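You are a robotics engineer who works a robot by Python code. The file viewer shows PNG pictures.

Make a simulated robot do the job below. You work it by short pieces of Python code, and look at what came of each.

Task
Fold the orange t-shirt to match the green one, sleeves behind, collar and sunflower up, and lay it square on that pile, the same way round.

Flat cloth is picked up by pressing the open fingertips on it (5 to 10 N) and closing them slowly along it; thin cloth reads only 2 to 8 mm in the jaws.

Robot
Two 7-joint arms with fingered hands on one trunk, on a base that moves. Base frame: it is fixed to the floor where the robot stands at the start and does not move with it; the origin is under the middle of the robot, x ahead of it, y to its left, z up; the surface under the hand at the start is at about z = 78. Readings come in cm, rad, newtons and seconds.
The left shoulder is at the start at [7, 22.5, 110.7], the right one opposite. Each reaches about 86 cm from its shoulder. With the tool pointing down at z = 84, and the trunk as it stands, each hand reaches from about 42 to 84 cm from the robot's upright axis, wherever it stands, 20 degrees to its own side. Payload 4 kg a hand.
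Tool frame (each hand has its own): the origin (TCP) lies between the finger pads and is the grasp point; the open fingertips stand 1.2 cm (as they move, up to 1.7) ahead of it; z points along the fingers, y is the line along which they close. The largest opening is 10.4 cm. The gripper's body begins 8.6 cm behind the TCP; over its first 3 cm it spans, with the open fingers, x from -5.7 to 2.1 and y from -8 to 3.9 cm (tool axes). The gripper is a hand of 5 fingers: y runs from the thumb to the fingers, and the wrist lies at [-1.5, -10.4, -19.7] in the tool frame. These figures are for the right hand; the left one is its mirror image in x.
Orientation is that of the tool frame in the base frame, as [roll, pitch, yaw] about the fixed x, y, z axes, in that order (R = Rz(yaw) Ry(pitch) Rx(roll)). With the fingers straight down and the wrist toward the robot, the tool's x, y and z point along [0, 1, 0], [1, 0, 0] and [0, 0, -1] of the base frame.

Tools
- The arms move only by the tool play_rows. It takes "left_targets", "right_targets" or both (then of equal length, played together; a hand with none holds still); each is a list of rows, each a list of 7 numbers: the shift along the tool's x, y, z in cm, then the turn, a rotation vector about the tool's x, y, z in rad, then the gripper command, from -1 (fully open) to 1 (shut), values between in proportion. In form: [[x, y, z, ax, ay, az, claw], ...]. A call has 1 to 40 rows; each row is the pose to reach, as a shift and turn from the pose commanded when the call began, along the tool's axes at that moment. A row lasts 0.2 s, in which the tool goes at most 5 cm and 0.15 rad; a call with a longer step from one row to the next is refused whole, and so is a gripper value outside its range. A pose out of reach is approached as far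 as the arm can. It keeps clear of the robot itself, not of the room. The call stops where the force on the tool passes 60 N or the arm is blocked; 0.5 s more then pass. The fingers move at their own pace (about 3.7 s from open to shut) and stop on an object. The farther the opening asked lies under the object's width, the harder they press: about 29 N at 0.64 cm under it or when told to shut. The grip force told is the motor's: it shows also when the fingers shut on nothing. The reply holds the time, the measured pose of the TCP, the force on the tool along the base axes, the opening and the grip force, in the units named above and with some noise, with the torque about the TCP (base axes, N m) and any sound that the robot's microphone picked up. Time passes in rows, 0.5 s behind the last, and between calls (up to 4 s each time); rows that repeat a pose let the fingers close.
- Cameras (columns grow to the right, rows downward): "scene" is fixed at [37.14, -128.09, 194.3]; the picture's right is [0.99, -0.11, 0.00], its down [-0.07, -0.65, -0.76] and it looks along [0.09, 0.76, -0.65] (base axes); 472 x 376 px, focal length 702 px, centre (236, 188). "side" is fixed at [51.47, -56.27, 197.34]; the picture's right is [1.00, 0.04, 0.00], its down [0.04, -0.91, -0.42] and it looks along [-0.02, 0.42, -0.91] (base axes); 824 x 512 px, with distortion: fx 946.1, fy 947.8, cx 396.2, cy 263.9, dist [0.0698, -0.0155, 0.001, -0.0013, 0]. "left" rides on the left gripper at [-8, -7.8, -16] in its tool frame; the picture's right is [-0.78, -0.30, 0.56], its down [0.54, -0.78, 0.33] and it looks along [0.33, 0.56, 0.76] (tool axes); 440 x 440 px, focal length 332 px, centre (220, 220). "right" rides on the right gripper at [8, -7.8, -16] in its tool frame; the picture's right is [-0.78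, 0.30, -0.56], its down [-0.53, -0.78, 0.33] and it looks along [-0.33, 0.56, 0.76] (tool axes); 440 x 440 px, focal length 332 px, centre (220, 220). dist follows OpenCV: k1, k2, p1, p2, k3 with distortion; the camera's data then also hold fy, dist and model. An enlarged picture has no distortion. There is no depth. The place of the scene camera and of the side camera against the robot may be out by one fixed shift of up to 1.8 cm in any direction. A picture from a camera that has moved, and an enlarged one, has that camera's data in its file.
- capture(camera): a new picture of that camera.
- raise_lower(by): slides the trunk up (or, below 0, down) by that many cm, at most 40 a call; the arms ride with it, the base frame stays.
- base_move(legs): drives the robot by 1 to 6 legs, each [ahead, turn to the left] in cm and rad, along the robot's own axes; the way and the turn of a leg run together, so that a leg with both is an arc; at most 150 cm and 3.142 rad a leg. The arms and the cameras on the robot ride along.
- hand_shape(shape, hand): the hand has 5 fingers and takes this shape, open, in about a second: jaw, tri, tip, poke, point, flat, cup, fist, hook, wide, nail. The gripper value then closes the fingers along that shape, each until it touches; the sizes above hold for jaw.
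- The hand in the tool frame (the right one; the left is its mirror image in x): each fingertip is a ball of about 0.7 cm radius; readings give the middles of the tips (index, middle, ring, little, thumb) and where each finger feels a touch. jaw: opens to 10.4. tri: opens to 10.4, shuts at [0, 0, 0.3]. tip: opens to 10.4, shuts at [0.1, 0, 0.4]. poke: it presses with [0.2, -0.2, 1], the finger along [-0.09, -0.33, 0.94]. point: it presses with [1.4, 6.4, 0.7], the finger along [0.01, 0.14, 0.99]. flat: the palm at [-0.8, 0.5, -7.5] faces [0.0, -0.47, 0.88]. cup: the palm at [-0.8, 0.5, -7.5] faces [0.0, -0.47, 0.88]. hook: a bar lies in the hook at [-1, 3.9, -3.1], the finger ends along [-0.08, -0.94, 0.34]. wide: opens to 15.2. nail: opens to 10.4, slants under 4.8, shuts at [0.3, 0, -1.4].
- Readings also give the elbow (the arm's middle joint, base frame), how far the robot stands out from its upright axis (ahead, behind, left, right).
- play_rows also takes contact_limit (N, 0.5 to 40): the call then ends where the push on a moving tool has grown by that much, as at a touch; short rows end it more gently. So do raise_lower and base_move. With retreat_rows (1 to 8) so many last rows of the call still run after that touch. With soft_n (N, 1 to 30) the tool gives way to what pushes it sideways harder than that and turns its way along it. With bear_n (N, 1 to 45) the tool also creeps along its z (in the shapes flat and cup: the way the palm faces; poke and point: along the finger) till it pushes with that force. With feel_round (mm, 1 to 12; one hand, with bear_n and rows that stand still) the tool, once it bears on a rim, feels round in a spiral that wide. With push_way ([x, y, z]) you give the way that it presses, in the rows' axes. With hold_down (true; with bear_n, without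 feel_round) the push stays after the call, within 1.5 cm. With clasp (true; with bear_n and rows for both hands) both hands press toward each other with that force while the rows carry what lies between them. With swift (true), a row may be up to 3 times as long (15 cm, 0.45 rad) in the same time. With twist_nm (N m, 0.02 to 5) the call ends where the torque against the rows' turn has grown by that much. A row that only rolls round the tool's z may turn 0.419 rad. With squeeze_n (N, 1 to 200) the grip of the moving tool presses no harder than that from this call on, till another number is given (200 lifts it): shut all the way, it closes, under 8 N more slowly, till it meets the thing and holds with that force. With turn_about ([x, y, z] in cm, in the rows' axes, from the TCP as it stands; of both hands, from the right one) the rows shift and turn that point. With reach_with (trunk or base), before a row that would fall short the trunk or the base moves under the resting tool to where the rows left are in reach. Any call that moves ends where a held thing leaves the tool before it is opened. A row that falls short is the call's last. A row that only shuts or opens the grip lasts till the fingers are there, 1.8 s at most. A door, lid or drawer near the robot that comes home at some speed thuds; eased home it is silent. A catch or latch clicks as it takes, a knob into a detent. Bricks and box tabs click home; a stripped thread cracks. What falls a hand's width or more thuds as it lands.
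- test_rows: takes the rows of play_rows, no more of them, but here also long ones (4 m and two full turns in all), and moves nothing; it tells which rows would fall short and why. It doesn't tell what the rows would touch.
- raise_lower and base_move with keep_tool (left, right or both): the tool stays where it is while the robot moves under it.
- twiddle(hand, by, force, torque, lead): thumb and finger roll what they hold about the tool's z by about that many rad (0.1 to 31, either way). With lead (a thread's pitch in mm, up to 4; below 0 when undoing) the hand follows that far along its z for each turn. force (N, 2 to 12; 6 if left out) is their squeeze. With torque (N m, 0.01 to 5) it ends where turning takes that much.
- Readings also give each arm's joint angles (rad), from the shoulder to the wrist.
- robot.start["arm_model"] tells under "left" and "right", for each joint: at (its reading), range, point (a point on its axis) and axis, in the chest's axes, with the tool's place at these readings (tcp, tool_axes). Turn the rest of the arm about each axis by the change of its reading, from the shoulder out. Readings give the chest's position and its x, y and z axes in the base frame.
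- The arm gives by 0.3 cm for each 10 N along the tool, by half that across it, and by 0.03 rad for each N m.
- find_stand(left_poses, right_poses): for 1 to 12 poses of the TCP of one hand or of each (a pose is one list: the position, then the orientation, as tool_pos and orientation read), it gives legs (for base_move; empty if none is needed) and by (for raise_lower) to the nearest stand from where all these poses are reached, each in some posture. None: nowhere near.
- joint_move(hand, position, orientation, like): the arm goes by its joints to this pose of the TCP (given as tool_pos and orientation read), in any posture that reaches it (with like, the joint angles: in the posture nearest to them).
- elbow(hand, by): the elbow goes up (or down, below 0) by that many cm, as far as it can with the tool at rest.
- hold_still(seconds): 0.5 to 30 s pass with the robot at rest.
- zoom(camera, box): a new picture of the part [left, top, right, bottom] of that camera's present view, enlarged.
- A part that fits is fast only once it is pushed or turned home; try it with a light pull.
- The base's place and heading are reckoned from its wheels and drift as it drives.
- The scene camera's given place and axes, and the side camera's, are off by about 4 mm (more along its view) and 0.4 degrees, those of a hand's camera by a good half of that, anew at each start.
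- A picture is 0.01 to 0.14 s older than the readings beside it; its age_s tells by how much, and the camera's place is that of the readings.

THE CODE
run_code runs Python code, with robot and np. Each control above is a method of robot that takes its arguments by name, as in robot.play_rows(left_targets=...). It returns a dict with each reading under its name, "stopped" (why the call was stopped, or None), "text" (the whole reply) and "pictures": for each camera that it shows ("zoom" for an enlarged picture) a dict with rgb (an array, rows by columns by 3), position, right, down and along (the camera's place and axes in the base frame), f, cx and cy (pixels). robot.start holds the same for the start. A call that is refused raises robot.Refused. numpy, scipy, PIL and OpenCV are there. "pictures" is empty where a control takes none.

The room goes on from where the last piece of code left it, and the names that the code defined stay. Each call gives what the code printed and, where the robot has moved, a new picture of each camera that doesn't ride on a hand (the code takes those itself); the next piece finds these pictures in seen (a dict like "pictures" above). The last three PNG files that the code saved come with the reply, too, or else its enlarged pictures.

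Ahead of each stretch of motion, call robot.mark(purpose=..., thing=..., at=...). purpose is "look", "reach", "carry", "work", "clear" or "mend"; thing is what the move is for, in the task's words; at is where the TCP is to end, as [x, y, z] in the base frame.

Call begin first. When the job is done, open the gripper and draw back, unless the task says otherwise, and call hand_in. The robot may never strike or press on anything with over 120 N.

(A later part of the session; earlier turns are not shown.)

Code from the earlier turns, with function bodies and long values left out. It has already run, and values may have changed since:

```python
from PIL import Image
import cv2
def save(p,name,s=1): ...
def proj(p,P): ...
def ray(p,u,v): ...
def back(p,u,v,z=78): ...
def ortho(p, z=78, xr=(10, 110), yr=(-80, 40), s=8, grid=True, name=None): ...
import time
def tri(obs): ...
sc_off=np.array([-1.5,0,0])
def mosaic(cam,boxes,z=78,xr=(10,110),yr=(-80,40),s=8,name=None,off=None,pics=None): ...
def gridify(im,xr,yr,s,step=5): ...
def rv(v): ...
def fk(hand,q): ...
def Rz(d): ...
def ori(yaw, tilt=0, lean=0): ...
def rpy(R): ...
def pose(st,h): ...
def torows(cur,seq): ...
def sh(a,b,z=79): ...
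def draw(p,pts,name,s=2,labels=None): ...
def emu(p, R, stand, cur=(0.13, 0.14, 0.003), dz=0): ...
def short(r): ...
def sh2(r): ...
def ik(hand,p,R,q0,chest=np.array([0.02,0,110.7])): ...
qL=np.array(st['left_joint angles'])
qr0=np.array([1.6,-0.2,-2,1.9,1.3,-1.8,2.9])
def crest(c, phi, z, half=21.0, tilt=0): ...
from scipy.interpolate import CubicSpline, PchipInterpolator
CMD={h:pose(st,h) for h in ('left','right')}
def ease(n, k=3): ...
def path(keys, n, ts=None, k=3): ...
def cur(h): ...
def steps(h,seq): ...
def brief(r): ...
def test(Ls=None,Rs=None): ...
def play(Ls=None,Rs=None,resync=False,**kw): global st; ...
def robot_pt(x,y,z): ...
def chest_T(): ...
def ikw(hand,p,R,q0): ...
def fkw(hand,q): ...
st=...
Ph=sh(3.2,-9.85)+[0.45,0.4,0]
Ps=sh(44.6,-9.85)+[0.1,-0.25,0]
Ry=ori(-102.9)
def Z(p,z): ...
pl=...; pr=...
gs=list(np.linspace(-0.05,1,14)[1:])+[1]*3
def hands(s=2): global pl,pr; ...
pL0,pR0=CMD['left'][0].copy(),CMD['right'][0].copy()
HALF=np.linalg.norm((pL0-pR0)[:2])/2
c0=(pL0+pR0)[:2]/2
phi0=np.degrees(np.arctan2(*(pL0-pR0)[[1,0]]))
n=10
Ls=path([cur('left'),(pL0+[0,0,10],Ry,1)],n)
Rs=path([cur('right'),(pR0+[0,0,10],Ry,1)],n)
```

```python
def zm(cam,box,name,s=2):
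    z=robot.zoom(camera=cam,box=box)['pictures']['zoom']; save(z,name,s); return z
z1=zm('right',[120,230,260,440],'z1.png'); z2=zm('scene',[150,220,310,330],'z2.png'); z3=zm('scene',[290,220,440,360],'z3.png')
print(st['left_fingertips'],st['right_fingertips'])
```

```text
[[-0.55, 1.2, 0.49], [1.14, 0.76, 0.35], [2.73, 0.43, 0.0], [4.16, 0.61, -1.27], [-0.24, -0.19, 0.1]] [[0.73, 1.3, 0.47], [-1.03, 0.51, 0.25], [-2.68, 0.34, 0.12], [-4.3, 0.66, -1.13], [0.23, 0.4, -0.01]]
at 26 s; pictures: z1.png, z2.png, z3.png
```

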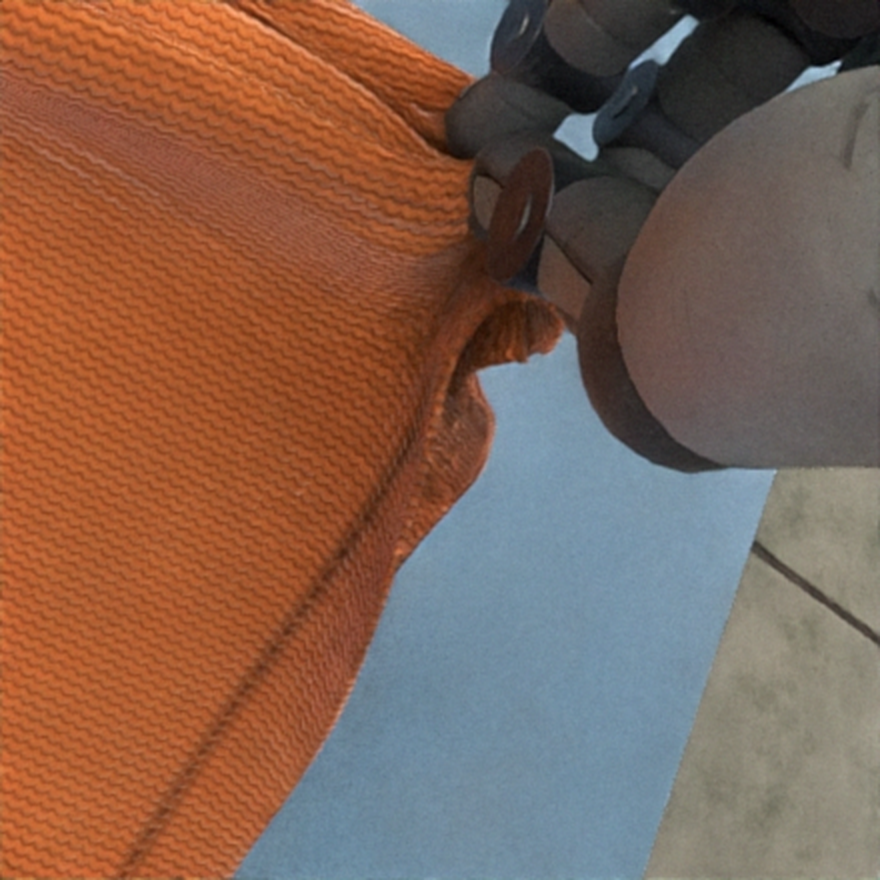

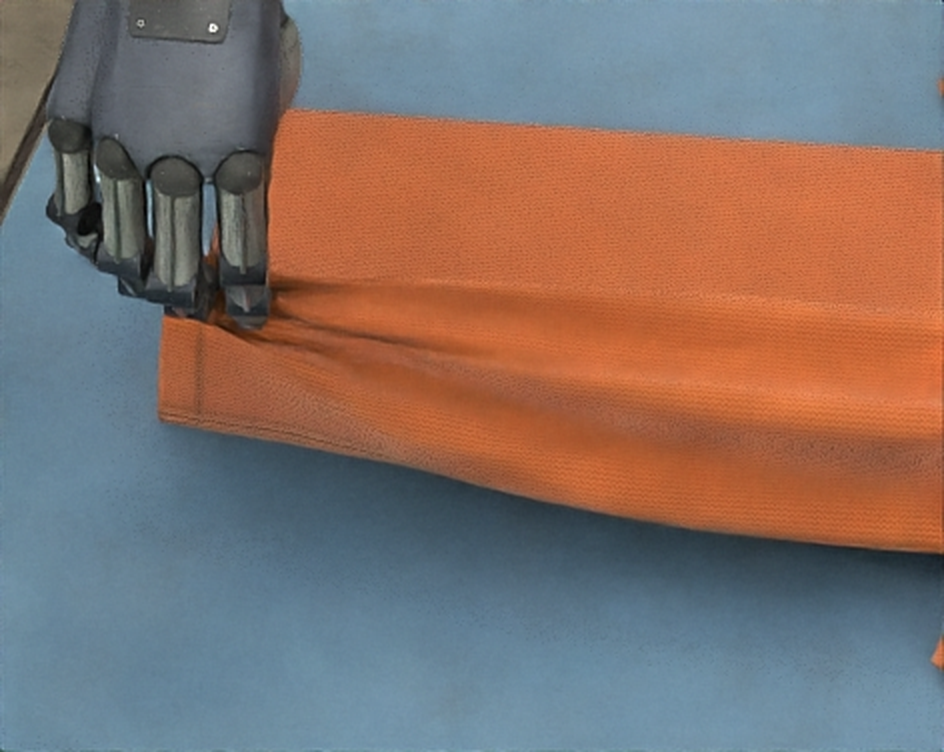

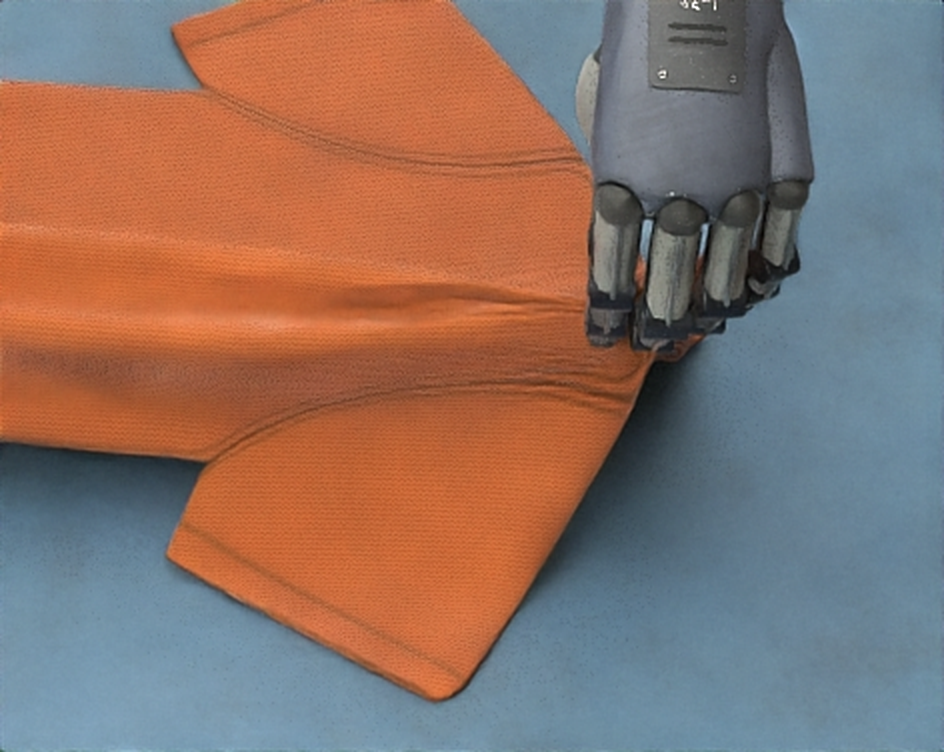

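```python
CMD={h:pose(st,h) for h in ('left','right')}
def crest(c,phi,z,tilt=0,half=None,dyaw=1.1):
    half=HALF if half is None else half
    d=np.array([np.cos(np.radians(phi)),np.sin(np.radians(phi)),0]); C=np.array([c[0],c[1],z])
    R=ori(phi-90+dyaw,tilt)
    return (C+half*d,R,1.0),(C-half*d,R,1.0)
def crest_now():
    a,b=CMD['left'][0],CMD['right'][0]
    return (a+b)/2,np.degrees(np.arctan2(*(a-b)[[1,0]])),np.linalg.norm((a-b)[:2])/2
def crest_path(keys,n,k=3,ts=None):
    # keys: rows of x,y,z,phi,tilt
    K=np.array(keys,float)
    if ts is None:
        d=np.linalg.norm(np.diff(K[:,:3],axis=0),axis=1)+np.abs(np.diff(K[:,3]))*np.pi/180*HALF*.7+np.abs(np.diff(K[:,4]))*.1
        ts=np.r_[0,np.cumsum(d)]/d.sum()
    V=PchipInterpolator(ts,K)(np.clip(ease(n,k),0,1))
    out=[crest(v[:2],v[3],v[2],v[4]) for v in V]
    return [o[0] for o in out],[o[1] for o in out]
C,ph,hf=crest_now(); print(C,ph,hf)
Ls,Rs=crest_path([[*C,ph,0],[C[0]-1,C[1]-1,100,-10,0],[C[0]-3,C[1]-3,110,-1,0],[C[0]-6,C[1]-6,118,14,0]],20)
if test(Ls,Rs):
    play(Ls,Rs); hands()
```

```text
[ 58.12  -31.02   88.785] -13.928341939153684 20.605863243261616
L steps (np.float64(2.07), 0.049)
R steps (np.float64(2.12), 0.049)
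ok
{'stopped': None, 'time_s': 30.1, 'left_tool_pos': [72.06, -32.2, 117.96], 'left_force': [-1.5, -1.3, 0.2], 'left_opening': 0.27, 'left_gripper_force': 29.3, 'right_tool_pos': [32.21, -42.18, 117.92], 'right_force': [0.3, 0.5, -0.2], 'right_opening': 0.23, 'right_gripper_force': 28.7}
wall 61.5
at 30 s; pictures: scene, side, l.png, r.png
```

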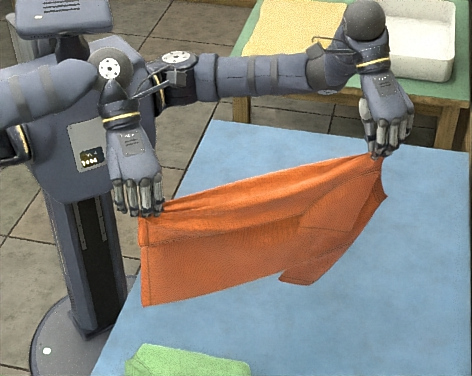

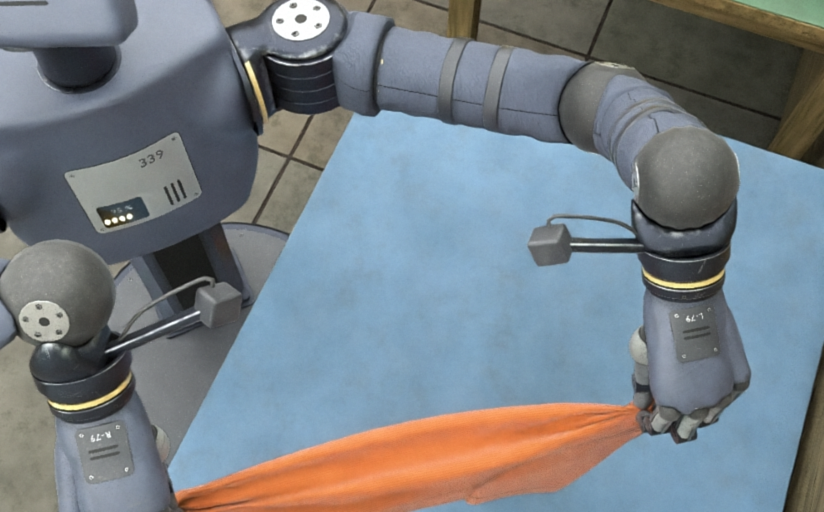

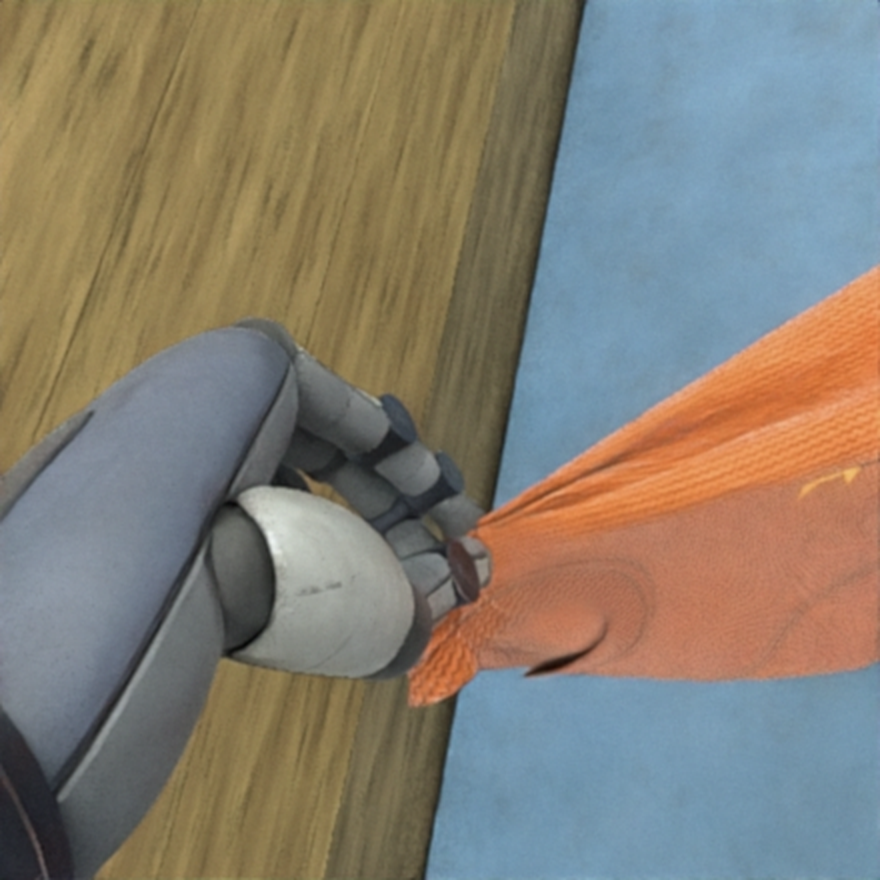

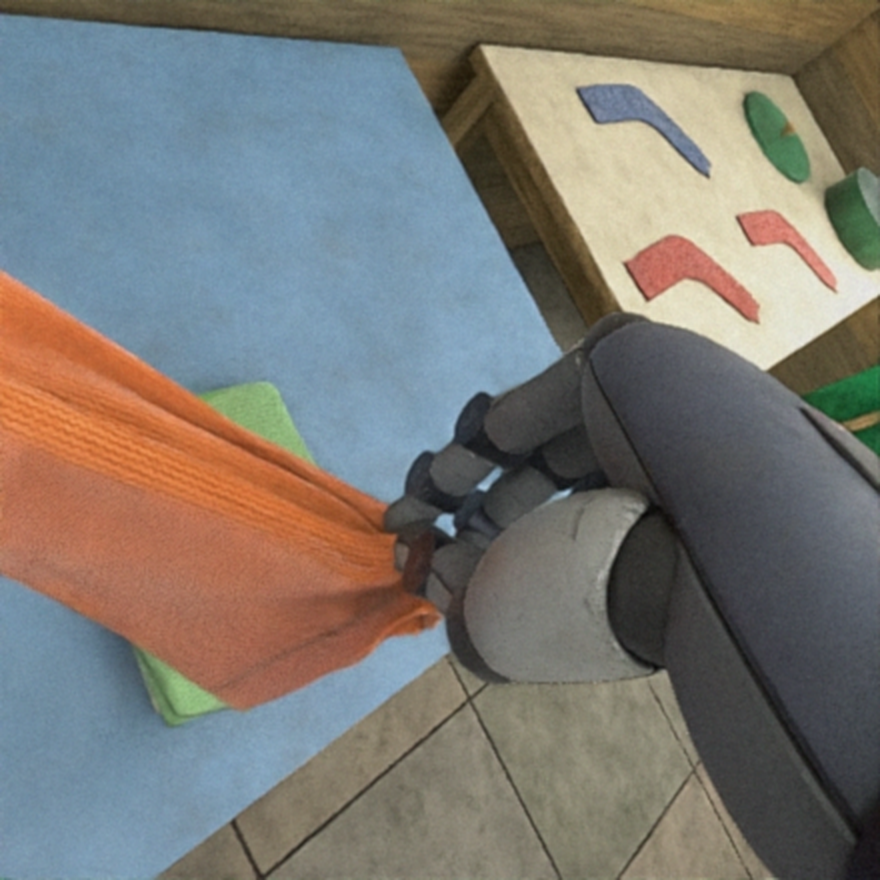

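```python
z1=zm('scene',[120,130,400,330],'z1.png'); z2=zm('scene',[120,190,240,320],'z2.png'); z3=zm('side',[160,330,680,512],'z3.png',1.3)
def vplane(p,C,phi,off=0,s=14,ar=(-32,32),zr=(76,122),name=None):
    d=np.array([np.cos(np.radians(phi)),np.sin(np.radians(phi)),0]); nrm=np.array([d[1],-d[0],0])
    H=int((zr[1]-zr[0])*s); W=int((ar[1]-ar[0])*s)
    Zs=zr[1]-(np.arange(H)+.5)/s; As=ar[0]+(np.arange(W)+.5)/s
    ZZ,AA=np.meshgrid(Zs,As,indexing='ij')
    P=np.array([C[0],C[1],0])+off*nrm+AA[...,None]*d+ZZ[...,None]*np.array([0,0,1.])
    uv=proj(p,P).astype(np.float32); im=np.ascontiguousarray(cv2.remap(p['rgb'],uv[...,0]-.5,uv[...,1]-.5,cv2.INTER_CUBIC))
    im=gridify(im,zr,(-ar[1],-ar[0]),s)
    if name: Image.fromarray(im).save(name)
C,ph,hf=crest_now()
q=dict(z1); q['position']=z1['position']+sc_off
vplane(q,C,ph,0.5,name='z1.png')
```

```text
at 30 s; pictures: z2.png, z3.png, z1.png
```

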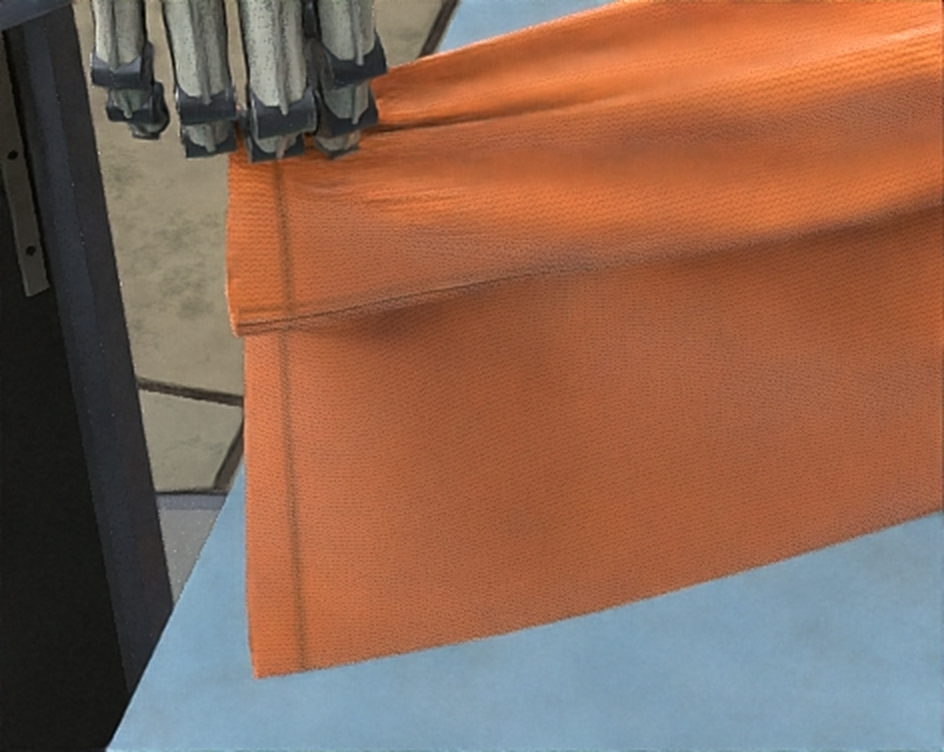

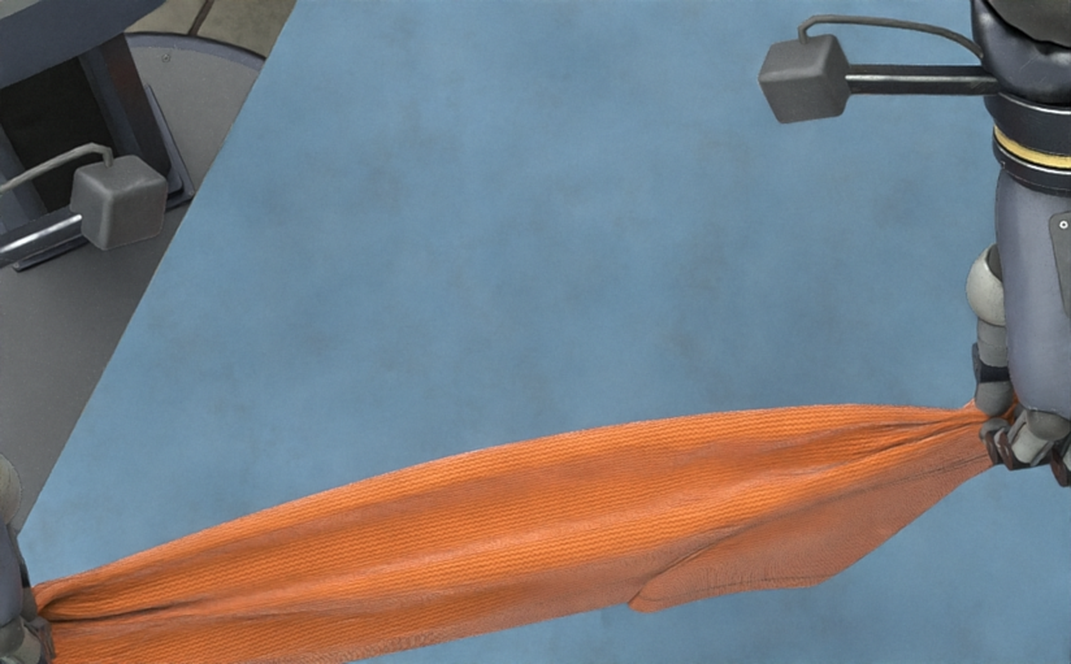

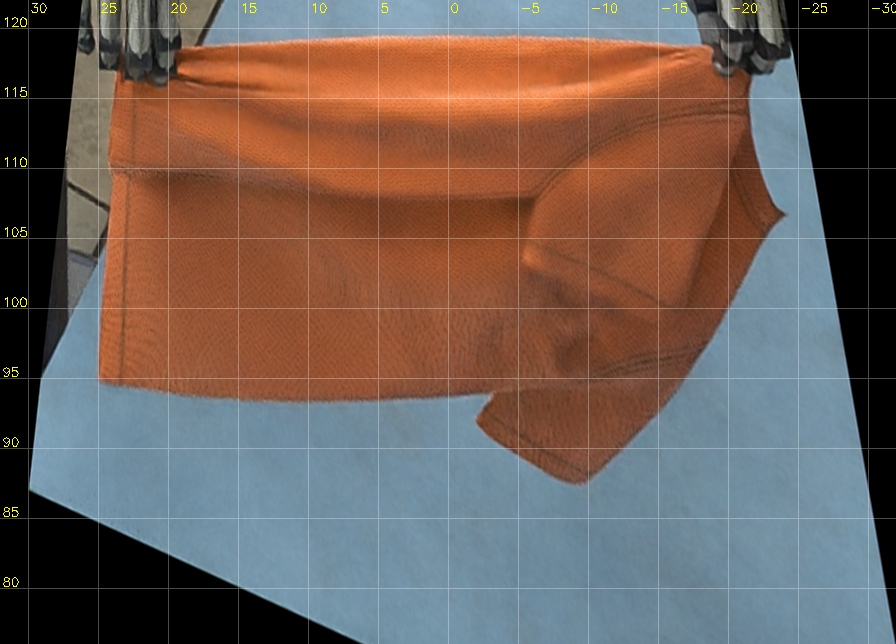

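```python
def u2(a): return np.array([np.cos(np.radians(a)),np.sin(np.radians(a))])
B=(15.94,4.09)
out=[]
for h1 in (-25,-15,-5):
  for phi in (95,105,115,125):
    for cx,cy in ((64,-4),(68,-4),(72,-4),(66,-10),(70,-10),(74,-10)):
        stand=(B[0],B[1],h1); c=np.array([cx,cy]); d=u2(phi); f=u2(phi-90)
        corners=[c+sa*25*d+sb*10*f for sa in(-1,1) for sb in(-1,1)]
        U=[q@u2(-20) for q in corners]; V=[q@u2(70) for q in corners]
        if max(V)>49 or min(U)<33 or max(U)>95: continue
        ms=[]
        E=lambda p,R: emu(p,R,stand)
        # end of lay-down
        for h,sg,q0 in (('left',1,qL),('right',-1,qL)):
            q,e,mg,_=ik(h,*E(np.r_[c+sg*20.6*d+6.5*f,80.5],ori(phi-90)),q0); ms.append(min(mg.min(),(q[3]-.35)) if e<.05 else -1)
            q,e,mg,_=ik(h,*E(np.r_[c+sg*20.6*d+10*f,110],ori(phi-90)),q0); ms.append(min(mg.min(),(q[3]-.35)) if e<.05 else -1)
        q,e,mg,_=ik('right',*E(np.r_[c-8.5*f,79.8],ori(phi-180+10,0,-7)),qr0); ms.append(mg.min() if e<.05 else -1)
        q,e,mg,_=ik('left',*E(np.r_[c+8.5*f,79.8],ori(phi-180-10,0,7)),qL); ms.append(min(mg.min(),(q[3]-.35)) if e<.05 else -1)
        out.append((round(min(ms),2),h1,phi,cx,cy,np.round(ms,2).tolist(),round(min(q[1] for q in corners),1),round(max(V),1)))
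out.sort(key=lambda t:-t[0])
for o in out[:25]: print(o)
```

```text
(np.float64(0.26), -15, 105, 66, -10, [0.32, 0.32, 0.92, 0.57, 0.26, 0.82], np.float64(-36.7), np.float64(39.4))
(np.float64(0.26), -5, 115, 70, -10, [0.38, 0.37, 0.7, 0.26, 0.26, 0.54], np.float64(-36.9), np.float64(39.3))
(np.float64(0.25), -15, 105, 68, -4, [0.32, 0.3, 0.82, 0.49, 0.25, 0.84], np.float64(-30.7), np.float64(45.7))
(np.float64(0.25), -15, 115, 66, -10, [0.25, 0.25, 0.7, 0.26, 0.27, 0.91], np.float64(-36.9), np.float64(37.9))
(np.float64(0.25), -5, 105, 72, -4, [0.55, 0.45, 0.87, 0.5, 0.25, 0.31], np.float64(-30.7), np.float64(47.1))
(np.float64(0.25), -5, 105, 70, -10, [0.49, 0.45, 0.92, 0.57, 0.25, 0.31], np.float64(-36.7), np.float64(40.8))
(np.float64(0.25), -5, 115, 68, -4, [0.36, 0.34, 0.89, 0.53, 0.25, 0.75], np.float64(-30.9), np.float64(44.2))
(np.float64(0.25), -5, 125, 66, -10, [0.29, 0.3, 0.74, 0.37, 0.25, 0.72], np.float64(-36.2), np.float64(35.7))
(np.float64(0.24), -15, 95, 72, -4, [0.58, 0.45, 0.82, 0.47, 0.24, 0.46], np.float64(-29.8), np.float64(47.8))
(np.float64(0.23), -25, 95, 66, -10, [0.29, 0.28, 0.79, 0.54, 0.23, 0.83], np.float64(-35.8), np.float64(40.1))
(np.float64(0.21), -15, 95, 70, -10, [0.56, 0.45, 0.92, 0.55, 0.21, 0.44], np.float64(-35.8), np.float64(41.4))
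(np.float64(0.21), -5, 115, 66, -10, [0.34, 0.35, 0.94, 0.62, 0.21, 0.64], np.float64(-36.9), np.float64(37.9))
(np.float64(0.21), -5, 125, 68, -4, [0.28, 0.27, 0.66, 0.21, 0.27, 0.83], np.float64(-30.2), np.float64(42.0))
(np.float64(0.19), -5, 125, 64, -4, [0.19, 0.25, 0.91, 0.59, 0.23, 0.9], np.float64(-30.2), np.float64(40.7))
(np.float64(0.18), -15, 105, 70, -10, [0.44, 0.35, 0.68, 0.18, 0.29, 0.66], np.float64(-36.7), np.float64(40.8))
(np.float64(0.17), -25, 95, 68, -4, [0.31, 0.27, 0.66, 0.46, 0.17, 0.79], np.float64(-29.8), np.float64(46.4))
(np.float64(0.17), -5, 115, 64, -4, [0.24, 0.31, 1.01, 0.68, 0.17, 0.83], np.float64(-30.9), np.float64(42.9))
(np.float64(0.16), -25, 105, 66, -10, [0.19, 0.18, 0.66, 0.16, 0.28, 0.91], np.float64(-36.7), np.float64(39.4))
(np.float64(0.14), -5, 105, 66, -10, [0.43, 0.42, 1.03, 0.67, 0.14, 0.54], np.float64(-36.7), np.float64(39.4))
(np.float64(0.13), -25, 95, 64, -4, [0.17, 0.21, 0.77, 0.63, 0.13, 0.84], np.float64(-29.8), np.float64(45.0))
(np.float64(0.12), -15, 105, 64, -4, [0.19, 0.26, 0.93, 0.7, 0.12, 0.88], np.float64(-30.7), np.float64(44.3))
(np.float64(0.12), -5, 105, 68, -4, [0.46, 0.42, 1.0, 0.68, 0.12, 0.64], np.float64(-30.7), np.float64(45.7))
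(np.float64(0.11), -25, 95, 70, -10, [0.42, 0.33, 0.66, 0.11, 0.26, 0.75], np.float64(-35.8), np.float64(41.4))
(np.float64(0.11), -15, 95, 68, -4, [0.43, 0.41, 0.94, 0.69, 0.11, 0.75], np.float64(-29.8), np.float64(46.4))
(np.float64(0.1), -15, 115, 64, -4, [0.1, 0.17, 0.81, 0.53, 0.25, 0.92], np.float64(-30.9), np.float64(42.9))
at 30 s; pictures: none, as the robot has not moved
```

```python
SC=np.array([70.5,-5.]); PHI=103; H1=-8
def xi(x,z,tilt=0): return [*(SC+x*u2(PHI-90)),z,PHI,tilt]
C,ph,hf=crest_now(); bx_,by_,th=st['robot x, y, heading']
dth=H1-np.degrees(th); C1=Rz(dth)@(C-[bx_,by_,0])+[bx_,by_,0]; print(C1,ph+dth)
keysA=[[*C1,ph+dth,0],[*(SC+12*u2(PHI-90)+[-1,3]),117.5,PHI-6,12],xi(13,114,15),xi(9,110.5,14),xi(-2,103.5,7),xi(-13,96.5,0)]
keysB=[xi(-13,96.5,0),xi(-9,95.5,-4),xi(-2,87,-15),xi(3,82.5,-25),xi(6.5,80.5,-30)]
La,Ra=crest_path(keysA,22); Lb,Rb=crest_path(keysB,16)
stand=(bx_,by_,H1); E=lambda S:[emu(p,R,stand,cur=(bx_,by_,th))+(g,) for p,R,g in S]
test(E(La+Lb),E(Ra+Rb))
```

```text
[ 70.37070401  10.11685336 118.        ] 68.96806168487747
L steps (np.float64(3.67), 0.083)
R steps (np.float64(3.7), 0.083)
{'left hand would fall short': 'row 21, 22, 23 (row 21: joint 4 at its end (1 is at the shoulder); short by 0.8 cm and 0.0 rad; another posture of the arm reaches the last pose; with reach_with the robot looks for a place from which the rows are in reach)'}
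at 30 s; pictures: scene, side
```

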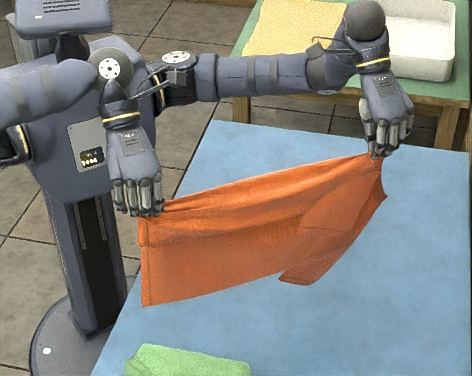

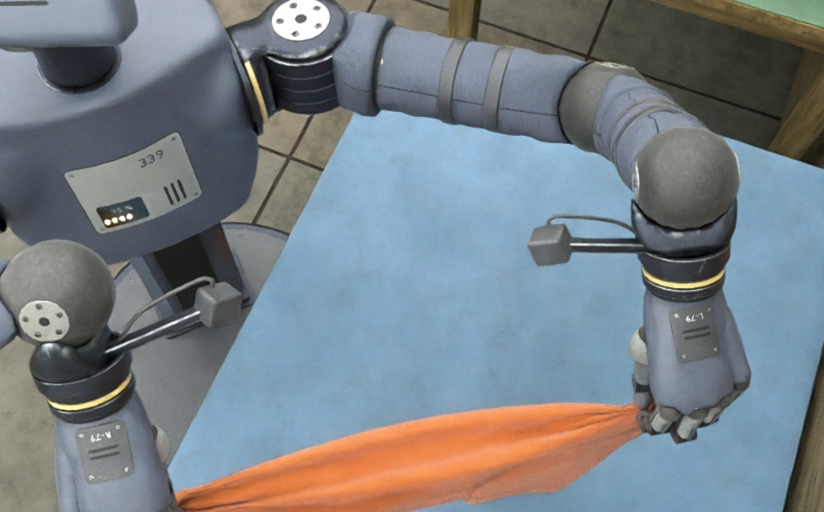

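```python
SC=np.array([71.,-5.5]); PHI=103; H1=-6
dth=H1-np.degrees(th); C1=Rz(dth)@(C-[bx_,by_,0])+[bx_,by_,0]
def mkA(C1,ph1): return [[*C1,ph1,0],[*(SC+12*u2(PHI-90)+[-1.5,3]),117.5,PHI-6,12],xi(13,114,15),xi(9,110.5,14),xi(-2,103.5,5),xi(-13,96.5,-8)]
keysB=[xi(-13,96.5,-8),xi(-9,95.5,-10),xi(-2,87,-18),xi(3,82.5,-25),xi(6.5,80.5,-30)]
La,Ra=crest_path(mkA(C1,ph+dth),22); Lb,Rb=crest_path(keysB,16)
stand=(bx_,by_,H1)
if test(E(La+Lb),E(Ra+Rb)):
    robot.mark(purpose='work',thing='orange t-shirt',at=[float(v) for v in Ra[-1][0]])
    t=time.time(); st=robot.base_move(legs=[[0,float(np.radians(dth))]]); brief(st); print(st['robot x, y, heading'],time.time()-t)
    CMD={h:pose(st,h) for h in ('left','right')}
    hands()
```

```text
L steps (np.float64(3.76), 0.075)
R steps (np.float64(3.76), 0.075)
ok
{'stopped': None, 'time_s': 33.5, 'left_tool_pos': [76.71, 32.04, 117.97], 'left_force': [-0.4, -2.4, 1.2], 'left_opening': 0.23, 'left_gripper_force': 28.7, 'right_tool_pos': [63.72, -6.96, 117.93], 'right_force': [0.0, 0.7, -0.1], 'right_opening': 0.19, 'right_gripper_force': 29.3}
[15.94, 3.98, -0.087] 44.577168226242065
at 34 s; pictures: scene, side, l.png, r.png
```

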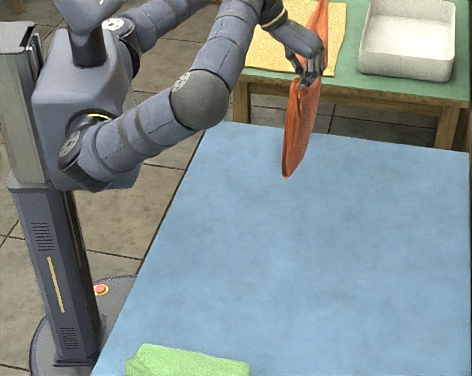

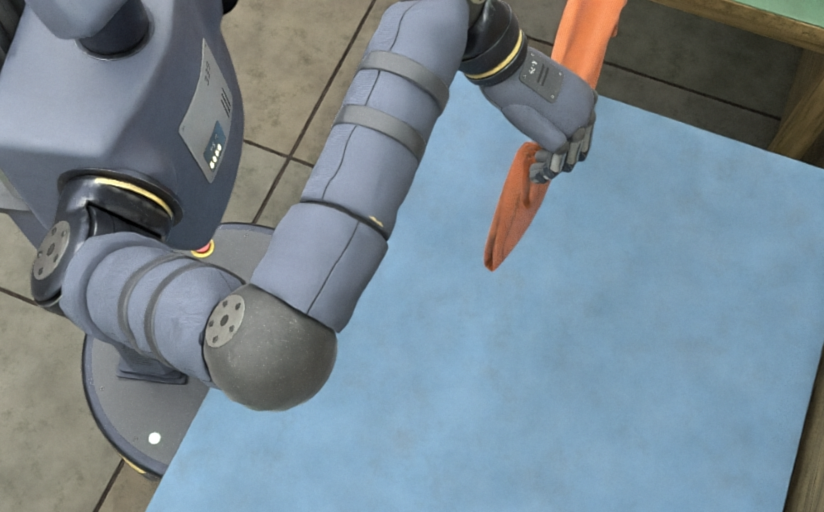

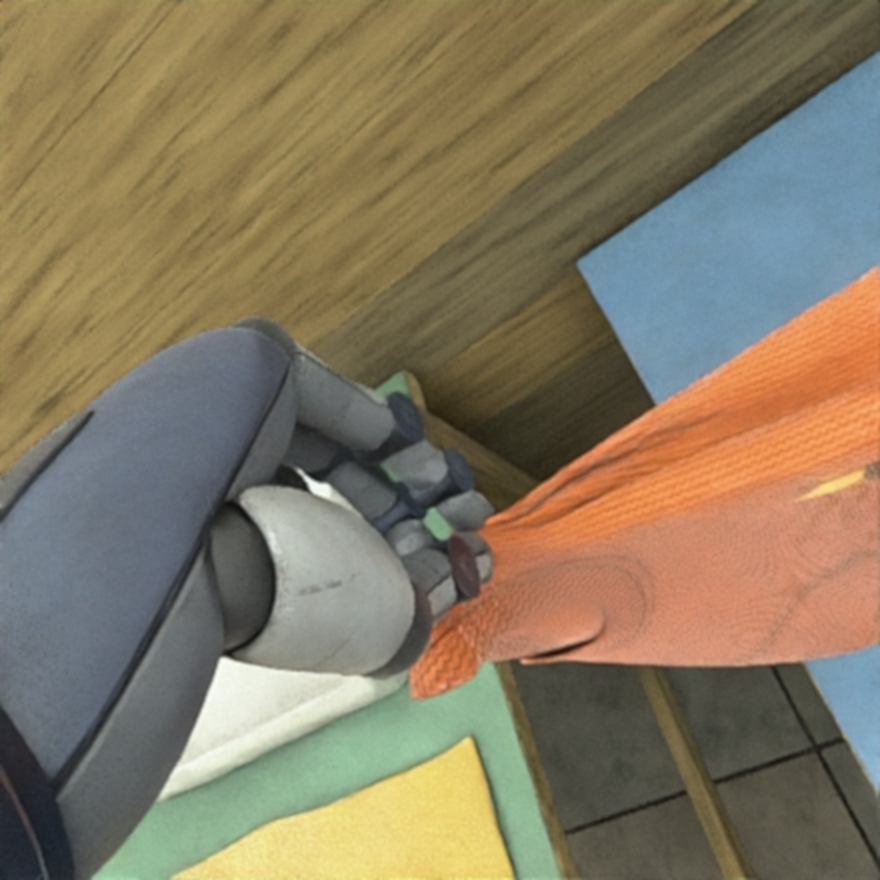

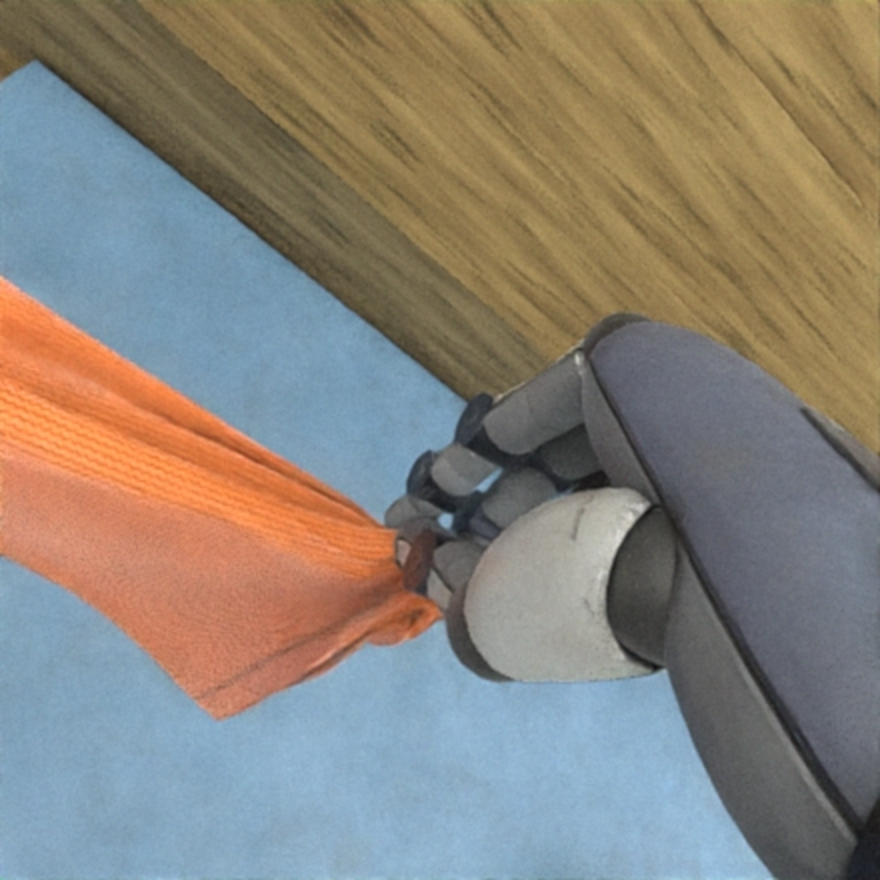

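```python
z1=zm('scene',[230,0,380,190],'z1.png'); z2=zm('side',[440,110,640,290],'z2.png',1.3)
z3=zm('side',[500,0,680,130],'z3.png',1.3)
```

```text
at 35 s; pictures: z1.png, z2.png, z3.png
```

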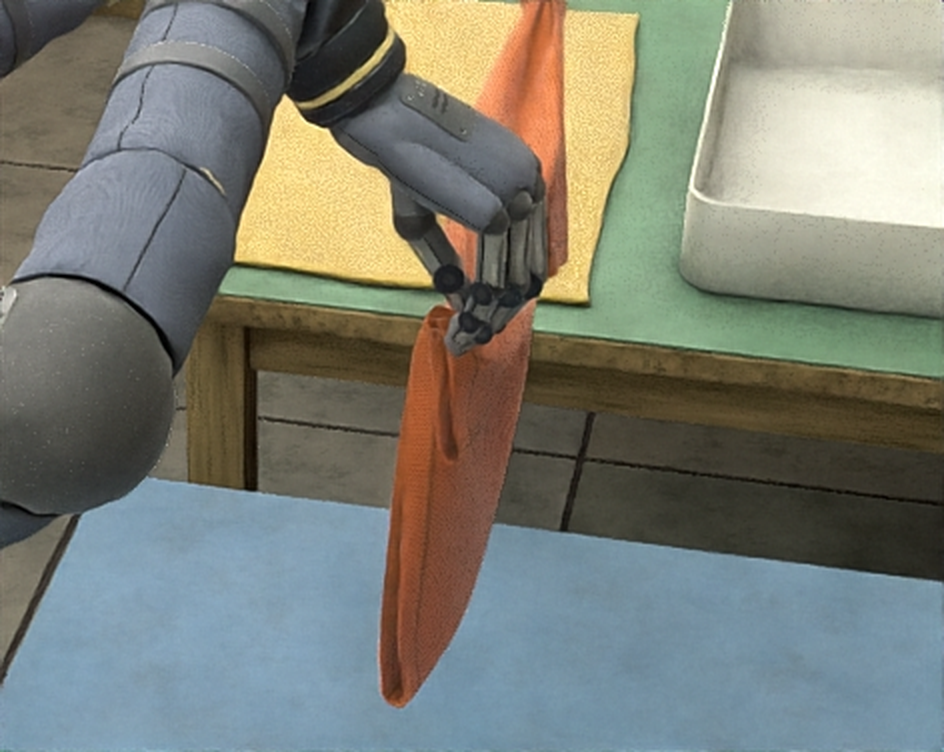

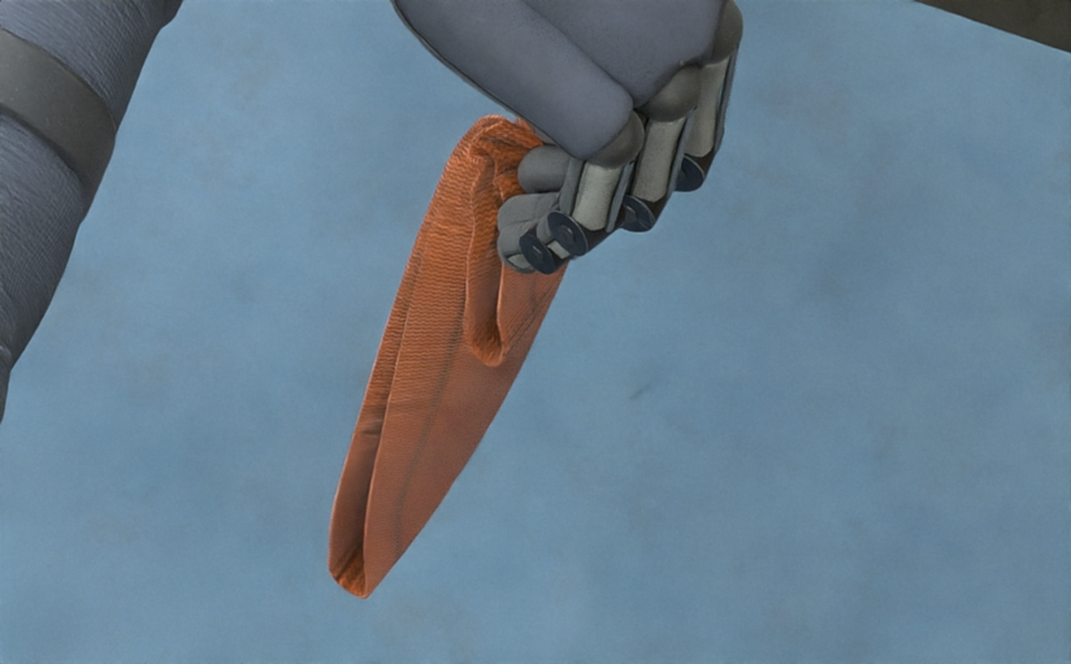

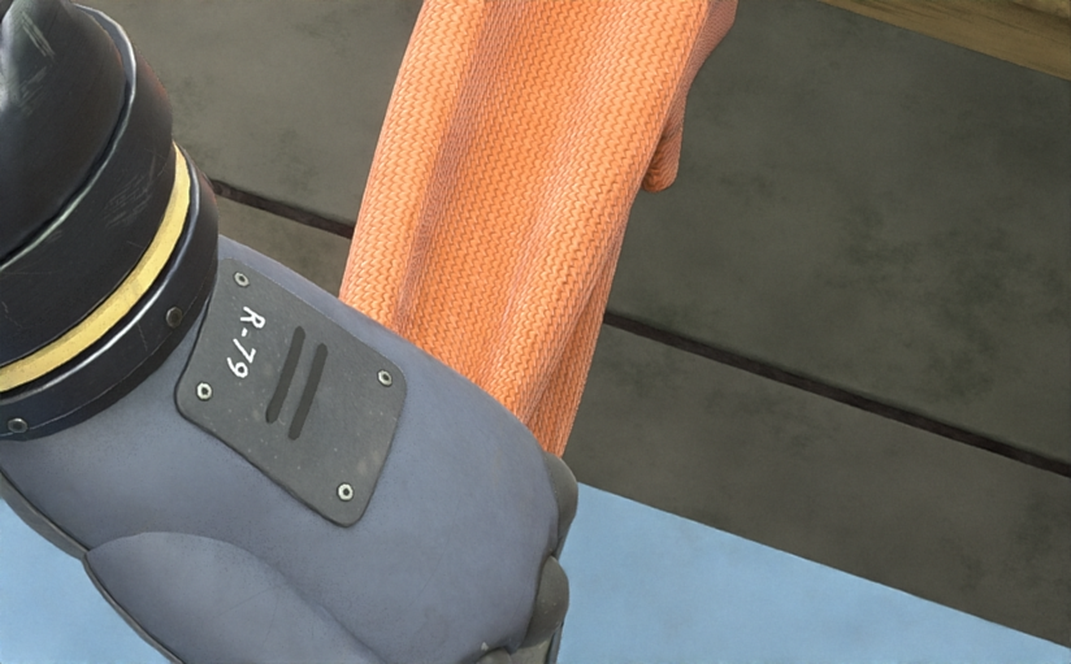

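```python
print('hem corner',tri([(z1,395/2,706/2,sc_off),(z2,358/1.3,597/1.3)]),'flap corner',tri([(z1,450/2,460/2,sc_off),(z2,492/1.3,364/1.3)]))
C,ph,hf=crest_now(); print(C,ph,hf)
La,Ra=crest_path(mkA(C,ph),34,k=4)
if test(La,Ra):
    play(La,Ra); hands()
```

```text
hem corner (array([60.59, -8.92, 93.68]), array([0.3, 0.3])) flap corner (array([ 62.73,  -9.34, 110.68]), array([0.35, 0.35]))
[ 70.215  12.54  117.95 ] 71.57827429697087 20.553224199623767
L steps (np.float64(2.35), 0.047)
R steps (np.float64(2.36), 0.047)
ok
{'stopped': None, 'time_s': 42.4, 'left_tool_pos': [53.63, 11.63, 96.55], 'left_force': [0.5, -2.5, -0.1], 'left_opening': 0.23, 'left_gripper_force': 29.0, 'right_tool_pos': [62.9, -28.45, 96.49], 'right_force': [-0.1, 0.8, 0.1], 'right_opening': 0.15, 'right_gripper_force': 29.3}
wall 143.7
at 43 s; pictures: scene, side, l.png, r.png
```

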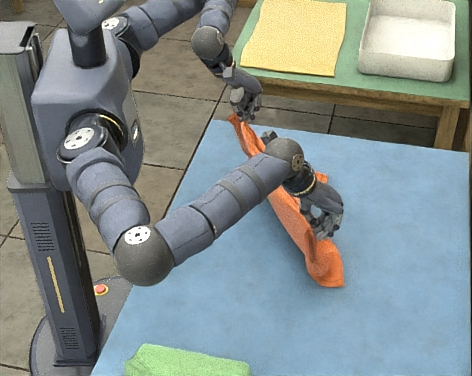

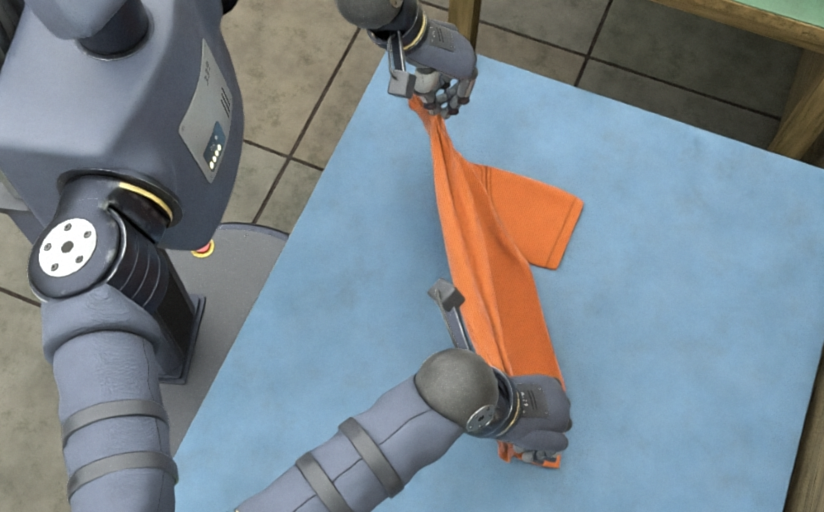

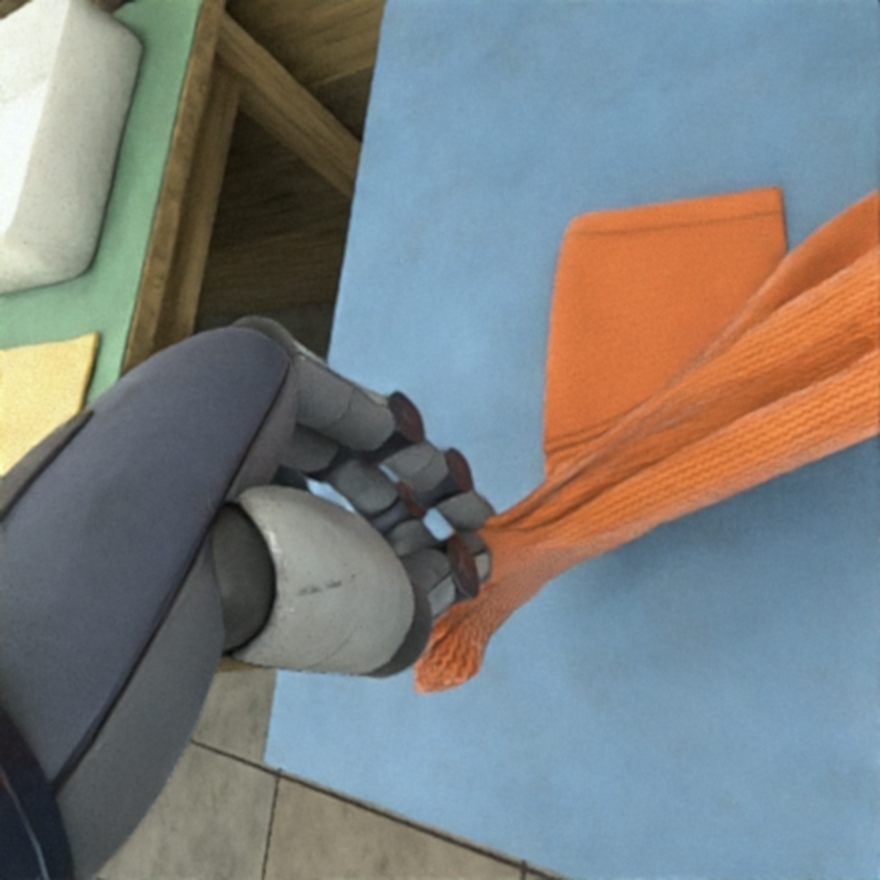

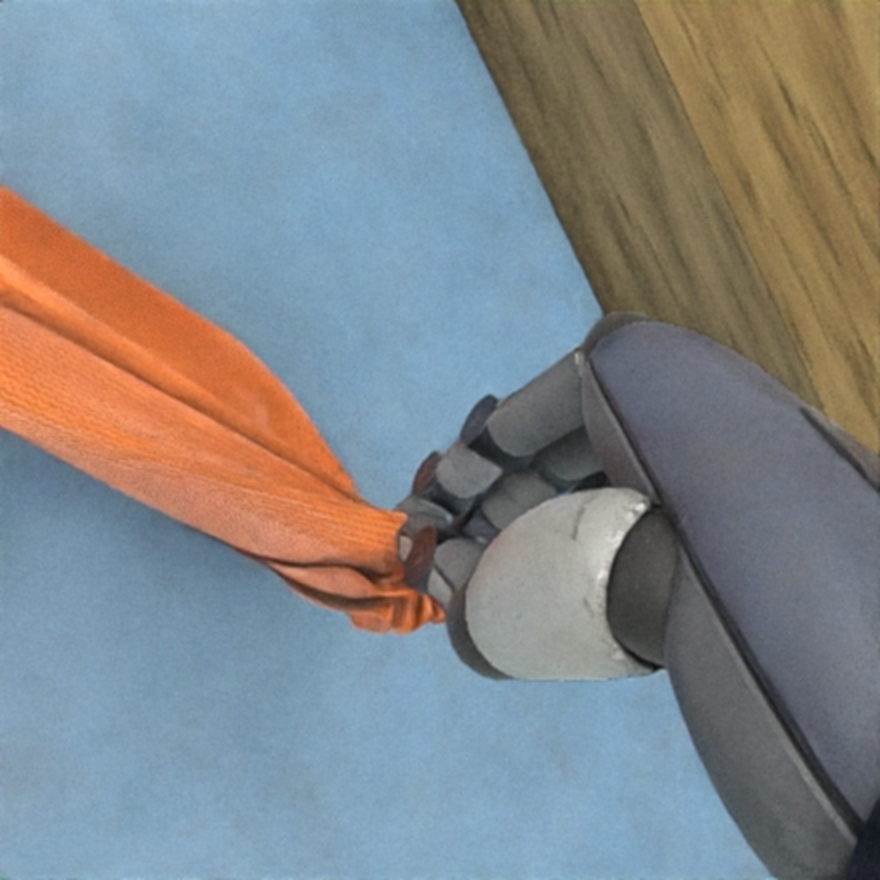

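```python
def reframe(p,c,ang,off=None):
    # camera data in a frame with origin c and x axis at heading ang
    A=Rz(-ang); q=dict(p); pos=p['position']+(0 if off is None else off)
    q['position']=A@(pos-np.array([c[0],c[1],0]))
    for k in('right','down','along'): q[k]=A@p[k]
    return q
def fm(pics,c,ang,z=78.3,xr=(-20,20),yr=(-32,32),s=16,name='m1.png',off=None):
    mosaic(None,None,z=z,xr=xr,yr=yr,s=s,name=name,pics=[reframe(p,c,ang,off) for p in pics])
def zs(cam,boxes): return [robot.zoom(camera=cam,box=b)['pictures']['zoom'] for b in boxes]
sd=zs('side',[[380,80,680,290],[380,280,700,500]]); fm(sd,SC,PHI-90,name='m1.png')
sc=zs('scene',[[220,110,400,300]]); fm(sc,SC,PHI-90,name='m2.png',off=sc_off)
z1=zm('scene',[280,210,370,300],'z1.png')
```

```text
at 48 s; pictures: m1.png, m2.png, z1.png
```

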